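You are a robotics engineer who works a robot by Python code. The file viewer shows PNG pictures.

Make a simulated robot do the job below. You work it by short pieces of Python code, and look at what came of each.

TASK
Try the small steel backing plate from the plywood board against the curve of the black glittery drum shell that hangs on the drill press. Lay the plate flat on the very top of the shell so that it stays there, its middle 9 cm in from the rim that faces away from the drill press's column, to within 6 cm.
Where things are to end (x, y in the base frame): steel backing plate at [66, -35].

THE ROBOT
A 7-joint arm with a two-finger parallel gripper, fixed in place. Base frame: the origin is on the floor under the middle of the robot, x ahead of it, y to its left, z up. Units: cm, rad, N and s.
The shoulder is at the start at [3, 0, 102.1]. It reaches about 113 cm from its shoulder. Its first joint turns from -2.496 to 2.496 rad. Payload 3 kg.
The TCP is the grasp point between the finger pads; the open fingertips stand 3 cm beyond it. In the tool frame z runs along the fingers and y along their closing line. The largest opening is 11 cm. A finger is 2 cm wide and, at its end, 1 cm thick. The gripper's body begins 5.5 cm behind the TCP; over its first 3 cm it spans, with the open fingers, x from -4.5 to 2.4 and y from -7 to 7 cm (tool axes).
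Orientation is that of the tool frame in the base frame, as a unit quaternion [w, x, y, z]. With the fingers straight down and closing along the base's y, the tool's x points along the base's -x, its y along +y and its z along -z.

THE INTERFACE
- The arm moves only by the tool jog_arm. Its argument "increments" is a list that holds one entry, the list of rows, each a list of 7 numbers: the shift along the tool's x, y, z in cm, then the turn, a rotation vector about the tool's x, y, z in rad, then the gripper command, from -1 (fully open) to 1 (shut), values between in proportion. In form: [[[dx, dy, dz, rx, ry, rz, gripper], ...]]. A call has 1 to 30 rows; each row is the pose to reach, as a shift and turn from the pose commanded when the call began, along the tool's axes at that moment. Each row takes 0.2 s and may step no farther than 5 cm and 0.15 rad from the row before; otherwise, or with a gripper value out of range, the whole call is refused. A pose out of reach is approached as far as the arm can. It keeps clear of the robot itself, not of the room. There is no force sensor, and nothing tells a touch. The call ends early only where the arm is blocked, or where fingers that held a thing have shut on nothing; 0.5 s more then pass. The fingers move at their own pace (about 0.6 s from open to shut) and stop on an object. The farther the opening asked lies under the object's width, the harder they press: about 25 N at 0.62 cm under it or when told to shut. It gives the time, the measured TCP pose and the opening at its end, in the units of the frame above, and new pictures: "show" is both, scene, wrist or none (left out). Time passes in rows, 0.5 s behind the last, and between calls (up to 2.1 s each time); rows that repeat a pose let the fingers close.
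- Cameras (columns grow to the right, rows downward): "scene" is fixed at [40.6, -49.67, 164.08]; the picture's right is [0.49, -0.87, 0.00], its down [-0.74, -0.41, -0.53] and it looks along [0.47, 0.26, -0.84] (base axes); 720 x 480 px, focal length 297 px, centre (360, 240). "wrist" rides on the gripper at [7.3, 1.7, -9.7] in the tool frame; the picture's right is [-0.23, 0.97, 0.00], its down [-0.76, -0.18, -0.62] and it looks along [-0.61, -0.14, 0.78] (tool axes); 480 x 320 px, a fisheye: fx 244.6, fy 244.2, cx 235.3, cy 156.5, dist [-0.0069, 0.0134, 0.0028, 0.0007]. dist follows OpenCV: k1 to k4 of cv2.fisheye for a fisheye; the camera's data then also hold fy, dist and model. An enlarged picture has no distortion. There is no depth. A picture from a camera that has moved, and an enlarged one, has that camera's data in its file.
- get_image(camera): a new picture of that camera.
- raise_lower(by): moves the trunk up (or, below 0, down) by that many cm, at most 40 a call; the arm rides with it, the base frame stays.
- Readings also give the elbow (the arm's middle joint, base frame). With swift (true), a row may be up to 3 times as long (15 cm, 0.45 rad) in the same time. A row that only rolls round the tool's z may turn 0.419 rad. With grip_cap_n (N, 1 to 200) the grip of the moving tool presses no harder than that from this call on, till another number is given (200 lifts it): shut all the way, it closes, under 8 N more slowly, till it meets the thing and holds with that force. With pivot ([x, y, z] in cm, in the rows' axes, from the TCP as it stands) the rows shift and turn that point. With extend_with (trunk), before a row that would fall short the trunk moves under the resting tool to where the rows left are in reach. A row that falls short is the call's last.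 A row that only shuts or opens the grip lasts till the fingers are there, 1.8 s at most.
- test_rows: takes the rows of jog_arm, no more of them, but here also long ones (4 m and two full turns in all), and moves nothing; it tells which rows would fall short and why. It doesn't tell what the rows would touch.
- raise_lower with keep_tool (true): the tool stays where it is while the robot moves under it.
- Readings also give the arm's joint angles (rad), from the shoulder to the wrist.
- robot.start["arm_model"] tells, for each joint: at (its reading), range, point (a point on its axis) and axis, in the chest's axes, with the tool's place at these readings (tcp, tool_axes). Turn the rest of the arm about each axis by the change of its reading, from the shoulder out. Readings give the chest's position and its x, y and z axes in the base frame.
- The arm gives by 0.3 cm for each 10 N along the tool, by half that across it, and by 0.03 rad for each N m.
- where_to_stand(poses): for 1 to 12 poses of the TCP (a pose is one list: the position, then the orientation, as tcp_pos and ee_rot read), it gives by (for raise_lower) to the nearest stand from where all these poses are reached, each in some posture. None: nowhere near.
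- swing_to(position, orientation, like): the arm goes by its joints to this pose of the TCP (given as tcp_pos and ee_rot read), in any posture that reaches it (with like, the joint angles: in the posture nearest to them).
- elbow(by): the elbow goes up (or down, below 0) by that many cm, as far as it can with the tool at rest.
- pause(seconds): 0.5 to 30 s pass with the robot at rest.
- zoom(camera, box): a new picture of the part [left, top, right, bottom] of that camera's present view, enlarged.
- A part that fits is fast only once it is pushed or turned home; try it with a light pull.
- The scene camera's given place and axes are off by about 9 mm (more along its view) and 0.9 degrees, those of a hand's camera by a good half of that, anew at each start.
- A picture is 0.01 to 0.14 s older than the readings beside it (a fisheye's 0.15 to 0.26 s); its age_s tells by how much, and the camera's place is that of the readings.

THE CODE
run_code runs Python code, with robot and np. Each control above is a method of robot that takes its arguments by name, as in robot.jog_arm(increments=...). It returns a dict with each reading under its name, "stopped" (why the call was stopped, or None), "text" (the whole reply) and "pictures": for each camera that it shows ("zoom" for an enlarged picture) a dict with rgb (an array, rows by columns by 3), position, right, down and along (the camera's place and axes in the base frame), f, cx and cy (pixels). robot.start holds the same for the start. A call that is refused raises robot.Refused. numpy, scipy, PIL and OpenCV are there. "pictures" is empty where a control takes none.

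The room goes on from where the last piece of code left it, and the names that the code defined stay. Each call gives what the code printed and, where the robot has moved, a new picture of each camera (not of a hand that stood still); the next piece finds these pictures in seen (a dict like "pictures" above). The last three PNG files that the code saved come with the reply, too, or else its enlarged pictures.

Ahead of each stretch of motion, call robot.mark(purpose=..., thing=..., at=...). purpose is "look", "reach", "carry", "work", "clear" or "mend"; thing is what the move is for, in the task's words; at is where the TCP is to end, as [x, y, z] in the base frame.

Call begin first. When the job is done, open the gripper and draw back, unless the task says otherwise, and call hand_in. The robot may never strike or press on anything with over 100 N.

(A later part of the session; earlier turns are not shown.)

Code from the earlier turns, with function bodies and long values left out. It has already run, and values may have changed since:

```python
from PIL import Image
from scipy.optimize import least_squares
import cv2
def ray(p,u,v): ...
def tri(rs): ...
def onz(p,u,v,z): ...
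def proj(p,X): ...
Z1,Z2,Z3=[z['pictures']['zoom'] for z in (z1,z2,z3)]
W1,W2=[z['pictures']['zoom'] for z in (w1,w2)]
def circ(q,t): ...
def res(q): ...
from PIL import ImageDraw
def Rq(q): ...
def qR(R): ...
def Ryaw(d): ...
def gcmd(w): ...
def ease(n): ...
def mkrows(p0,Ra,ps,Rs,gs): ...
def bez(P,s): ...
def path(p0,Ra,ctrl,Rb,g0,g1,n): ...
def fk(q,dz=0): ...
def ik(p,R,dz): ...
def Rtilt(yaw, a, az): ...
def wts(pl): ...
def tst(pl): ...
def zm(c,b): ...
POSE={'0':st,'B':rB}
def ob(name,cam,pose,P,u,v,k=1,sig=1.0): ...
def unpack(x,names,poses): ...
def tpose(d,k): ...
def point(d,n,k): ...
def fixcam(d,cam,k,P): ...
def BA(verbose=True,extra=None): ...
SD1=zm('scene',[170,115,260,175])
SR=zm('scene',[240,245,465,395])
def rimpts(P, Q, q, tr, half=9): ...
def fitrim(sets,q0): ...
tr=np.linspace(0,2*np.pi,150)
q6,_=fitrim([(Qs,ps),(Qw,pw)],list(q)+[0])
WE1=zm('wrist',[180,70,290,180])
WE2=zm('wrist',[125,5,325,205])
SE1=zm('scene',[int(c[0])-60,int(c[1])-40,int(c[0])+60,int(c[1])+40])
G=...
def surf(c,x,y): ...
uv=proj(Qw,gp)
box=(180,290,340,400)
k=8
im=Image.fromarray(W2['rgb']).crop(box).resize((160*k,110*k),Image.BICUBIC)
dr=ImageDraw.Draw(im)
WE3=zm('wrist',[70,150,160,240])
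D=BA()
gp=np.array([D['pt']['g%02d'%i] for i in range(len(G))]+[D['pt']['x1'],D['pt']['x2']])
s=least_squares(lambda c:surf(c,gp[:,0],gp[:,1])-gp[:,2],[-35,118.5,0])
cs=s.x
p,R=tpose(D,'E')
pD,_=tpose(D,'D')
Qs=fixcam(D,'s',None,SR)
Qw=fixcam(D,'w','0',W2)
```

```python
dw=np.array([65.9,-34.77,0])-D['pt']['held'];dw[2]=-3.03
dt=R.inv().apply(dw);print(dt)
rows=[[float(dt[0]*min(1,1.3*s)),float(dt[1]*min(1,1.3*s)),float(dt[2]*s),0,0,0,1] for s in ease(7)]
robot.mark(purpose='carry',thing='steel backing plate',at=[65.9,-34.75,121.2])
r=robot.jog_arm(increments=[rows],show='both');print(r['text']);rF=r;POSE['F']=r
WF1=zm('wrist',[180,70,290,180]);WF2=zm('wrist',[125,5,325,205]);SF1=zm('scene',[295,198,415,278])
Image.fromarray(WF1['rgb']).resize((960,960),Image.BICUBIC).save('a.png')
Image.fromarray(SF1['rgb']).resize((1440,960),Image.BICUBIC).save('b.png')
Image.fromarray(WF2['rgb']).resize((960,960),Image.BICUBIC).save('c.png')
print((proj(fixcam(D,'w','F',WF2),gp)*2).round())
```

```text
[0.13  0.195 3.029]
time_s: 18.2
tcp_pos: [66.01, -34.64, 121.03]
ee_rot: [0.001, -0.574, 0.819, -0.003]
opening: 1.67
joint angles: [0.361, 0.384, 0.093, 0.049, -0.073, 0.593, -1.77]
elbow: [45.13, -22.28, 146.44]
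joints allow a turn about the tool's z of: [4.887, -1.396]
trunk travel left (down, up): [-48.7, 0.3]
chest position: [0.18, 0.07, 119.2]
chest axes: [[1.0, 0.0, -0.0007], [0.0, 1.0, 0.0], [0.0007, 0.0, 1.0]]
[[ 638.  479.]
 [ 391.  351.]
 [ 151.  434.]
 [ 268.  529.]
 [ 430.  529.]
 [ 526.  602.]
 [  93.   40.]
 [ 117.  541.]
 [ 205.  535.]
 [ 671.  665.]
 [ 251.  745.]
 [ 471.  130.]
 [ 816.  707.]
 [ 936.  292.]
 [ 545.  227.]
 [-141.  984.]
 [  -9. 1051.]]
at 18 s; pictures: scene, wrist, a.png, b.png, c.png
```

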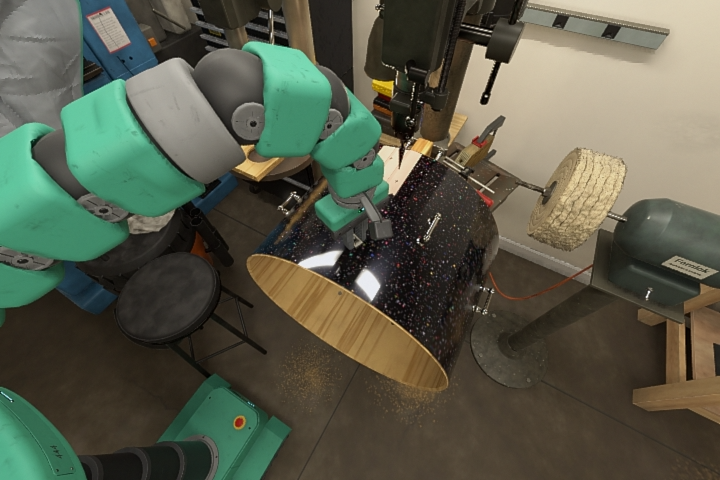

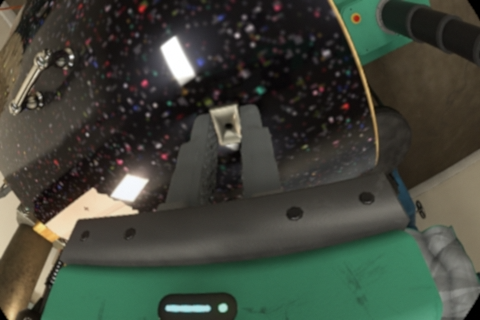

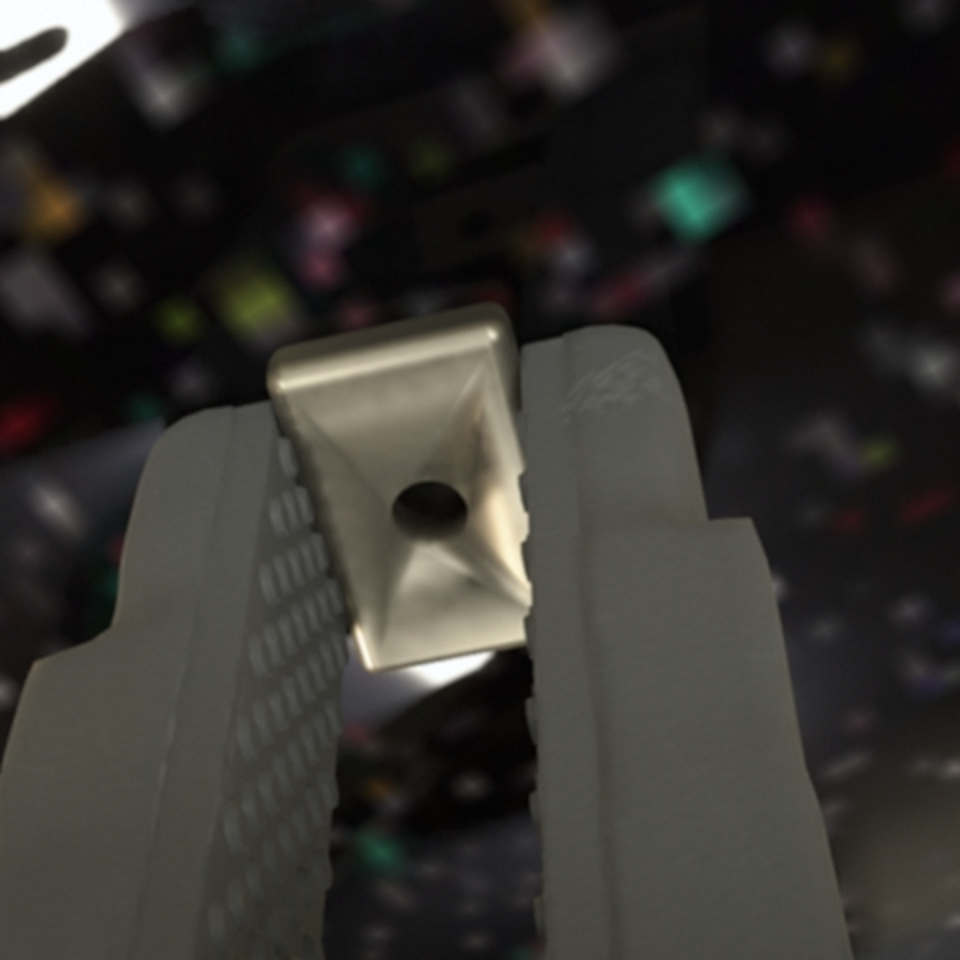

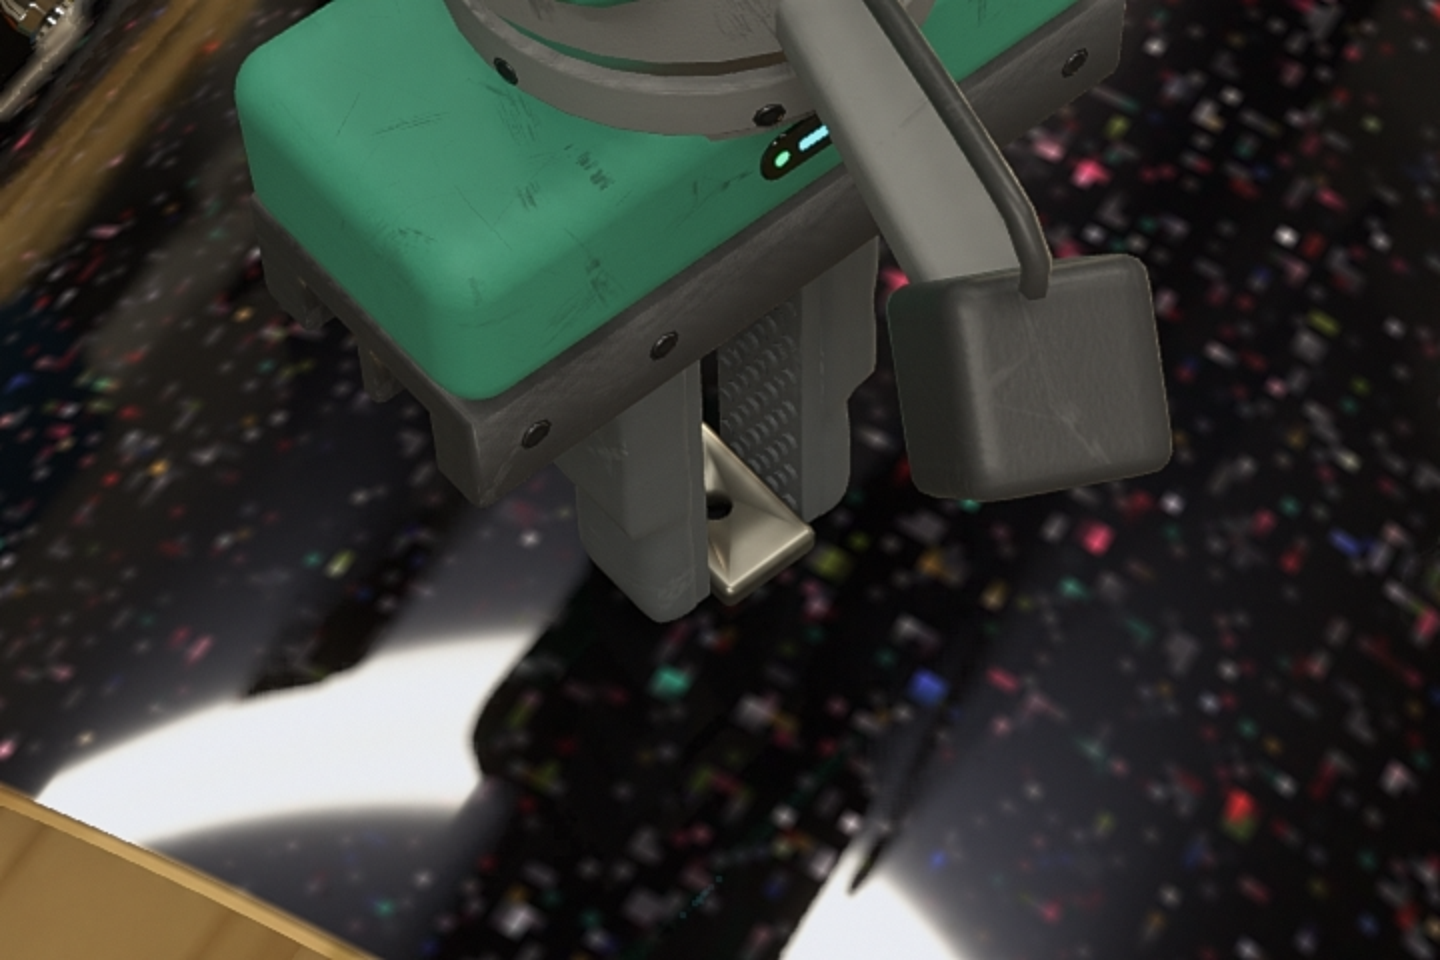

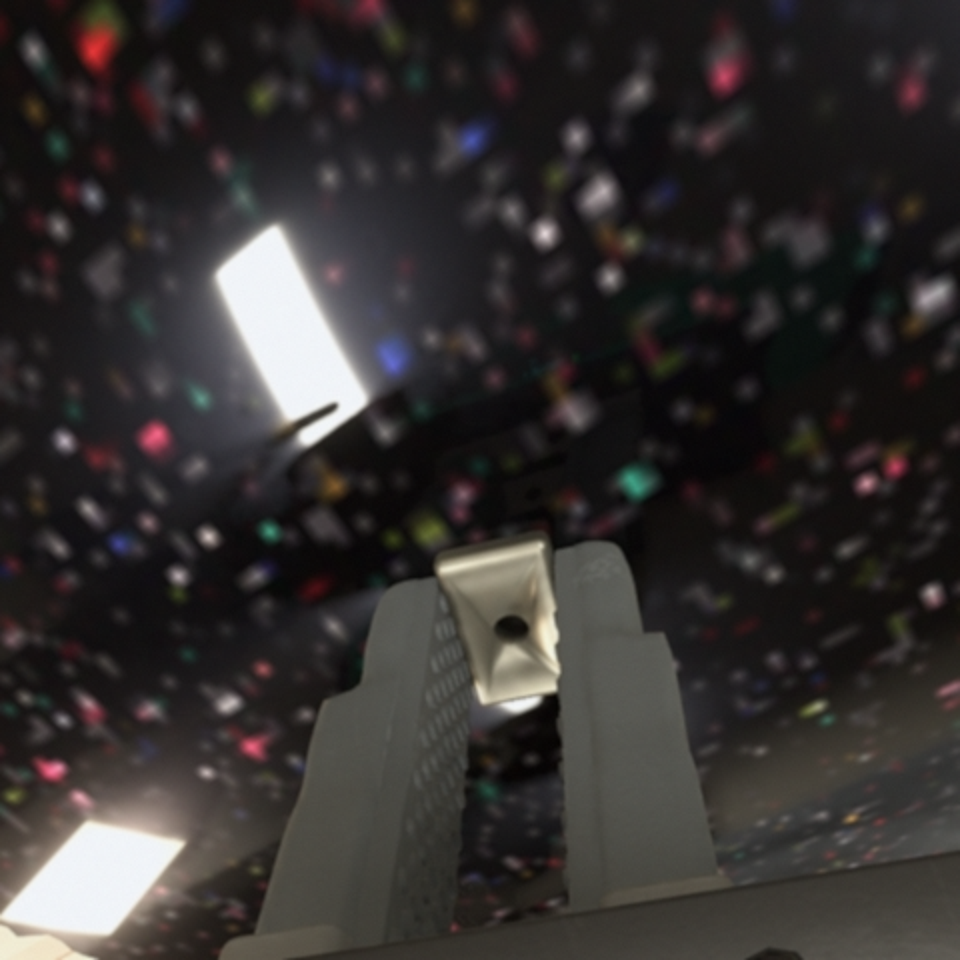

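```python
p0=np.array(rF['tcp_pos']);Ra=Rq(rF['ee_rot'])
end=[55,-27,134]
rows=[[0,0,0,0,0,0,gcmd(3.6)]]+path(p0,Ra,[p0+[-0.3,0.1,7.5],end],Ra,gcmd(3.6),-1,11)
t=robot.test_rows(increments=[rows])['text'];print(t)
if t.startswith('every'):
    robot.mark(purpose='clear',thing='steel backing plate',at=end)
    r=robot.jog_arm(increments=[rows],show='both');print(r['text']);POSE['G']=r
    SG1=zm('scene',[295,198,415,278]);SG2=zm('scene',[170,80,350,200])
    Image.fromarray(SG1['rgb']).resize((1440,960),Image.BICUBIC).save('a.png');Image.fromarray(SG2['rgb']).save('b.png')
```

```text
every row is in reach
time_s: 21.9
tcp_pos: [54.99, -27.28, 133.82]
ee_rot: [-0.001, -0.576, 0.818, 0.002]
opening: 10.8
joint angles: [0.367, 0.202, 0.075, 0.213, -0.124, 0.56, -1.693]
elbow: [33.82, -16.39, 161.29]
joints allow a turn about the tool's z of: [4.712, -1.222]
trunk travel left (down, up): [-48.7, 0.3]
chest position: [0.16, 0.06, 119.19]
chest axes: [[1.0, 0.0, -0.0005], [0.0, 1.0, 0.0001], [0.0005, -0.0001, 1.0]]
at 22 s; pictures: scene, wrist, a.png, b.png
```

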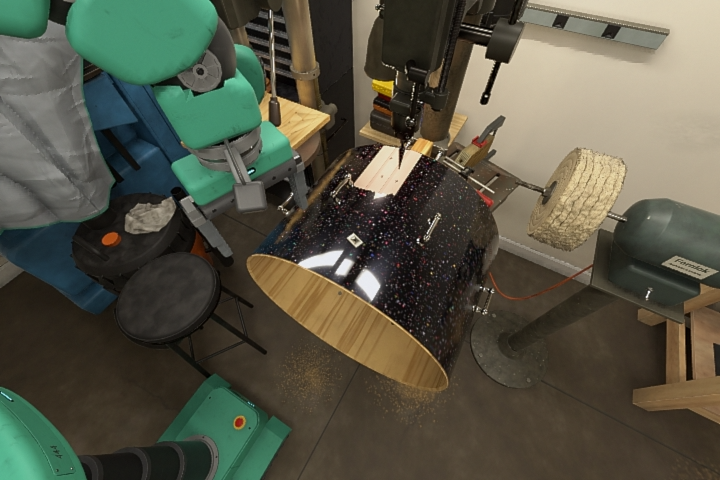

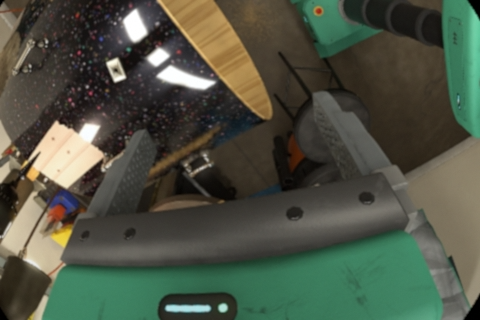

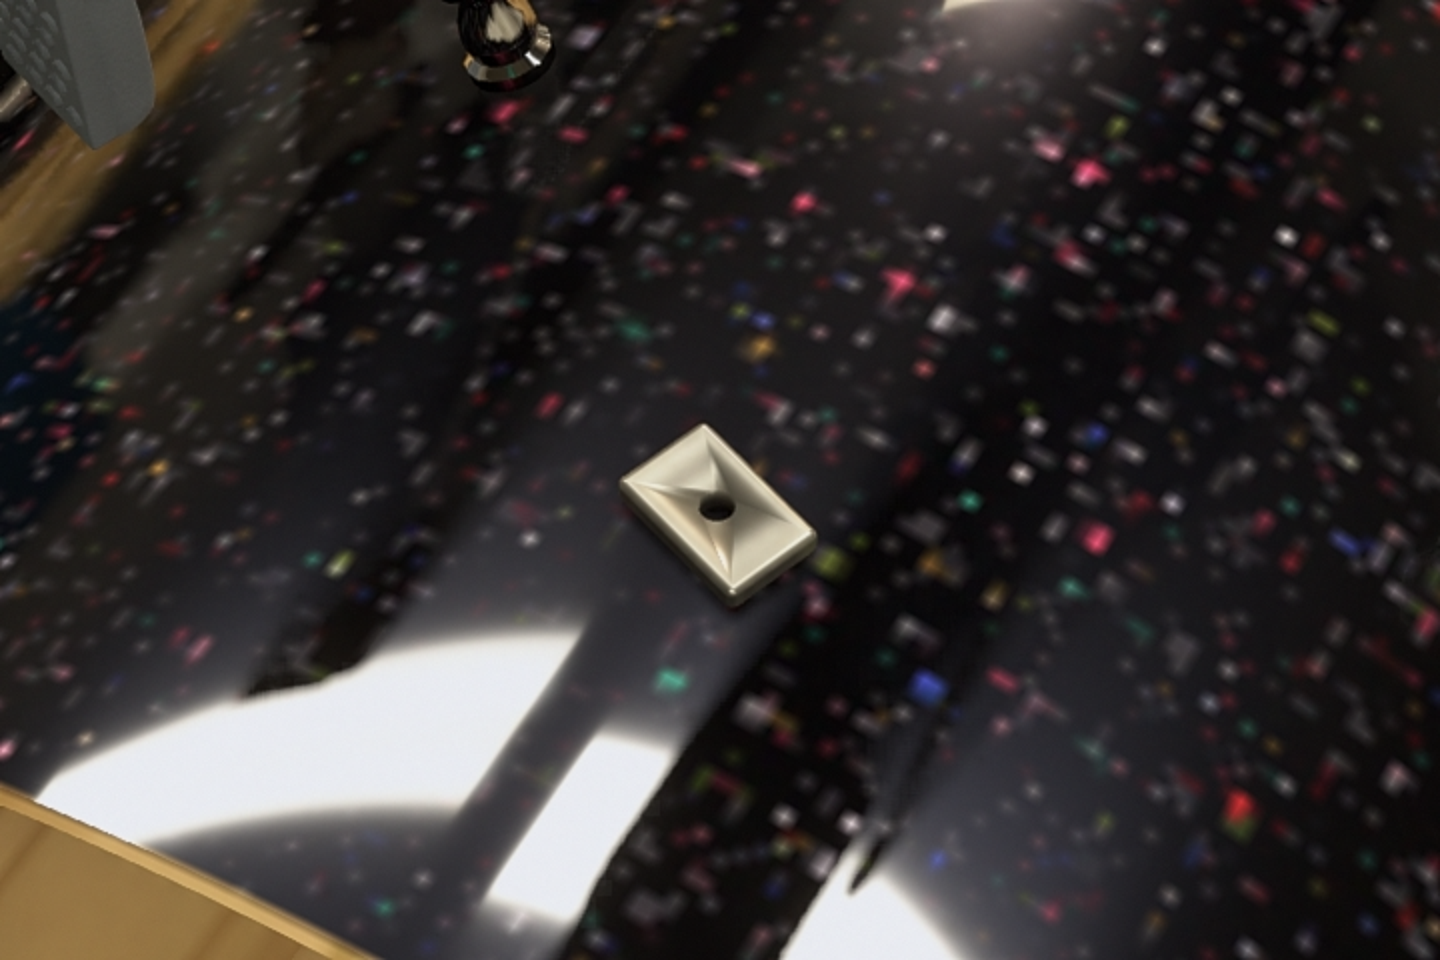

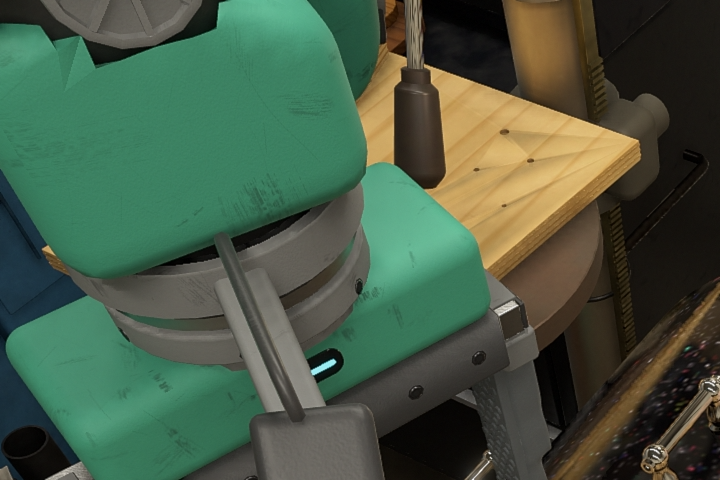

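```python
WG=zm('wrist',[90,44,142,96]);SG3=zm('scene',[295,198,415,278])
X=onz(fixcam(D,'s',None,SG3),716/2,507/2,cs[1]+0.56);print(X,'from rim',X[0]-56.85,'off crest',X[1]-cs[0],proj(fixcam(D,'w','G',WG),X))
a,b=[P['rgb'][200:315,300:420].mean(2).astype(np.float32) for P in (SG1,SG3)];print(cv2.phaseCorrelate(a,b))
```

```text
[ 65.887 -34.79  118.618] from rim 9.037436702429538 off crest -0.021714952618751227 [[261.24  265.086]]
((0.02025355995122169, -0.004126348737251817), 1.0056596571207046)
at 22 s; pictures: 165_zoom.png, 166_zoom.png
```

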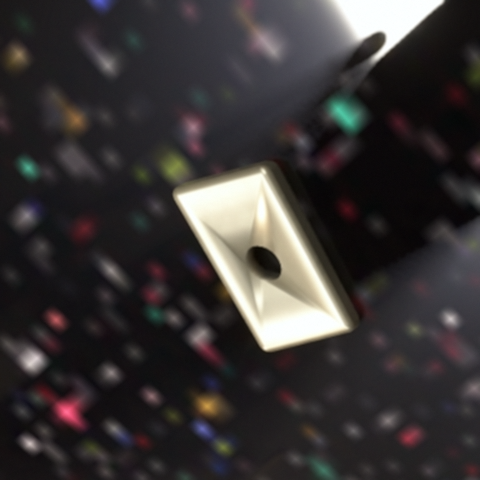

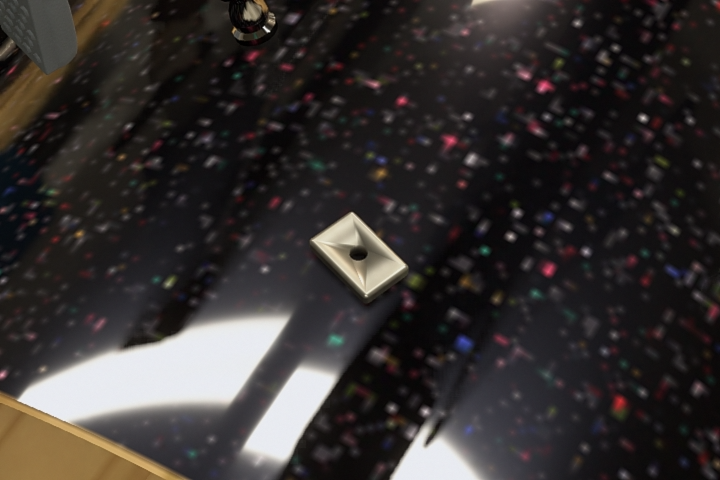

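Request:
hand_in()

```text
Handed in.
```

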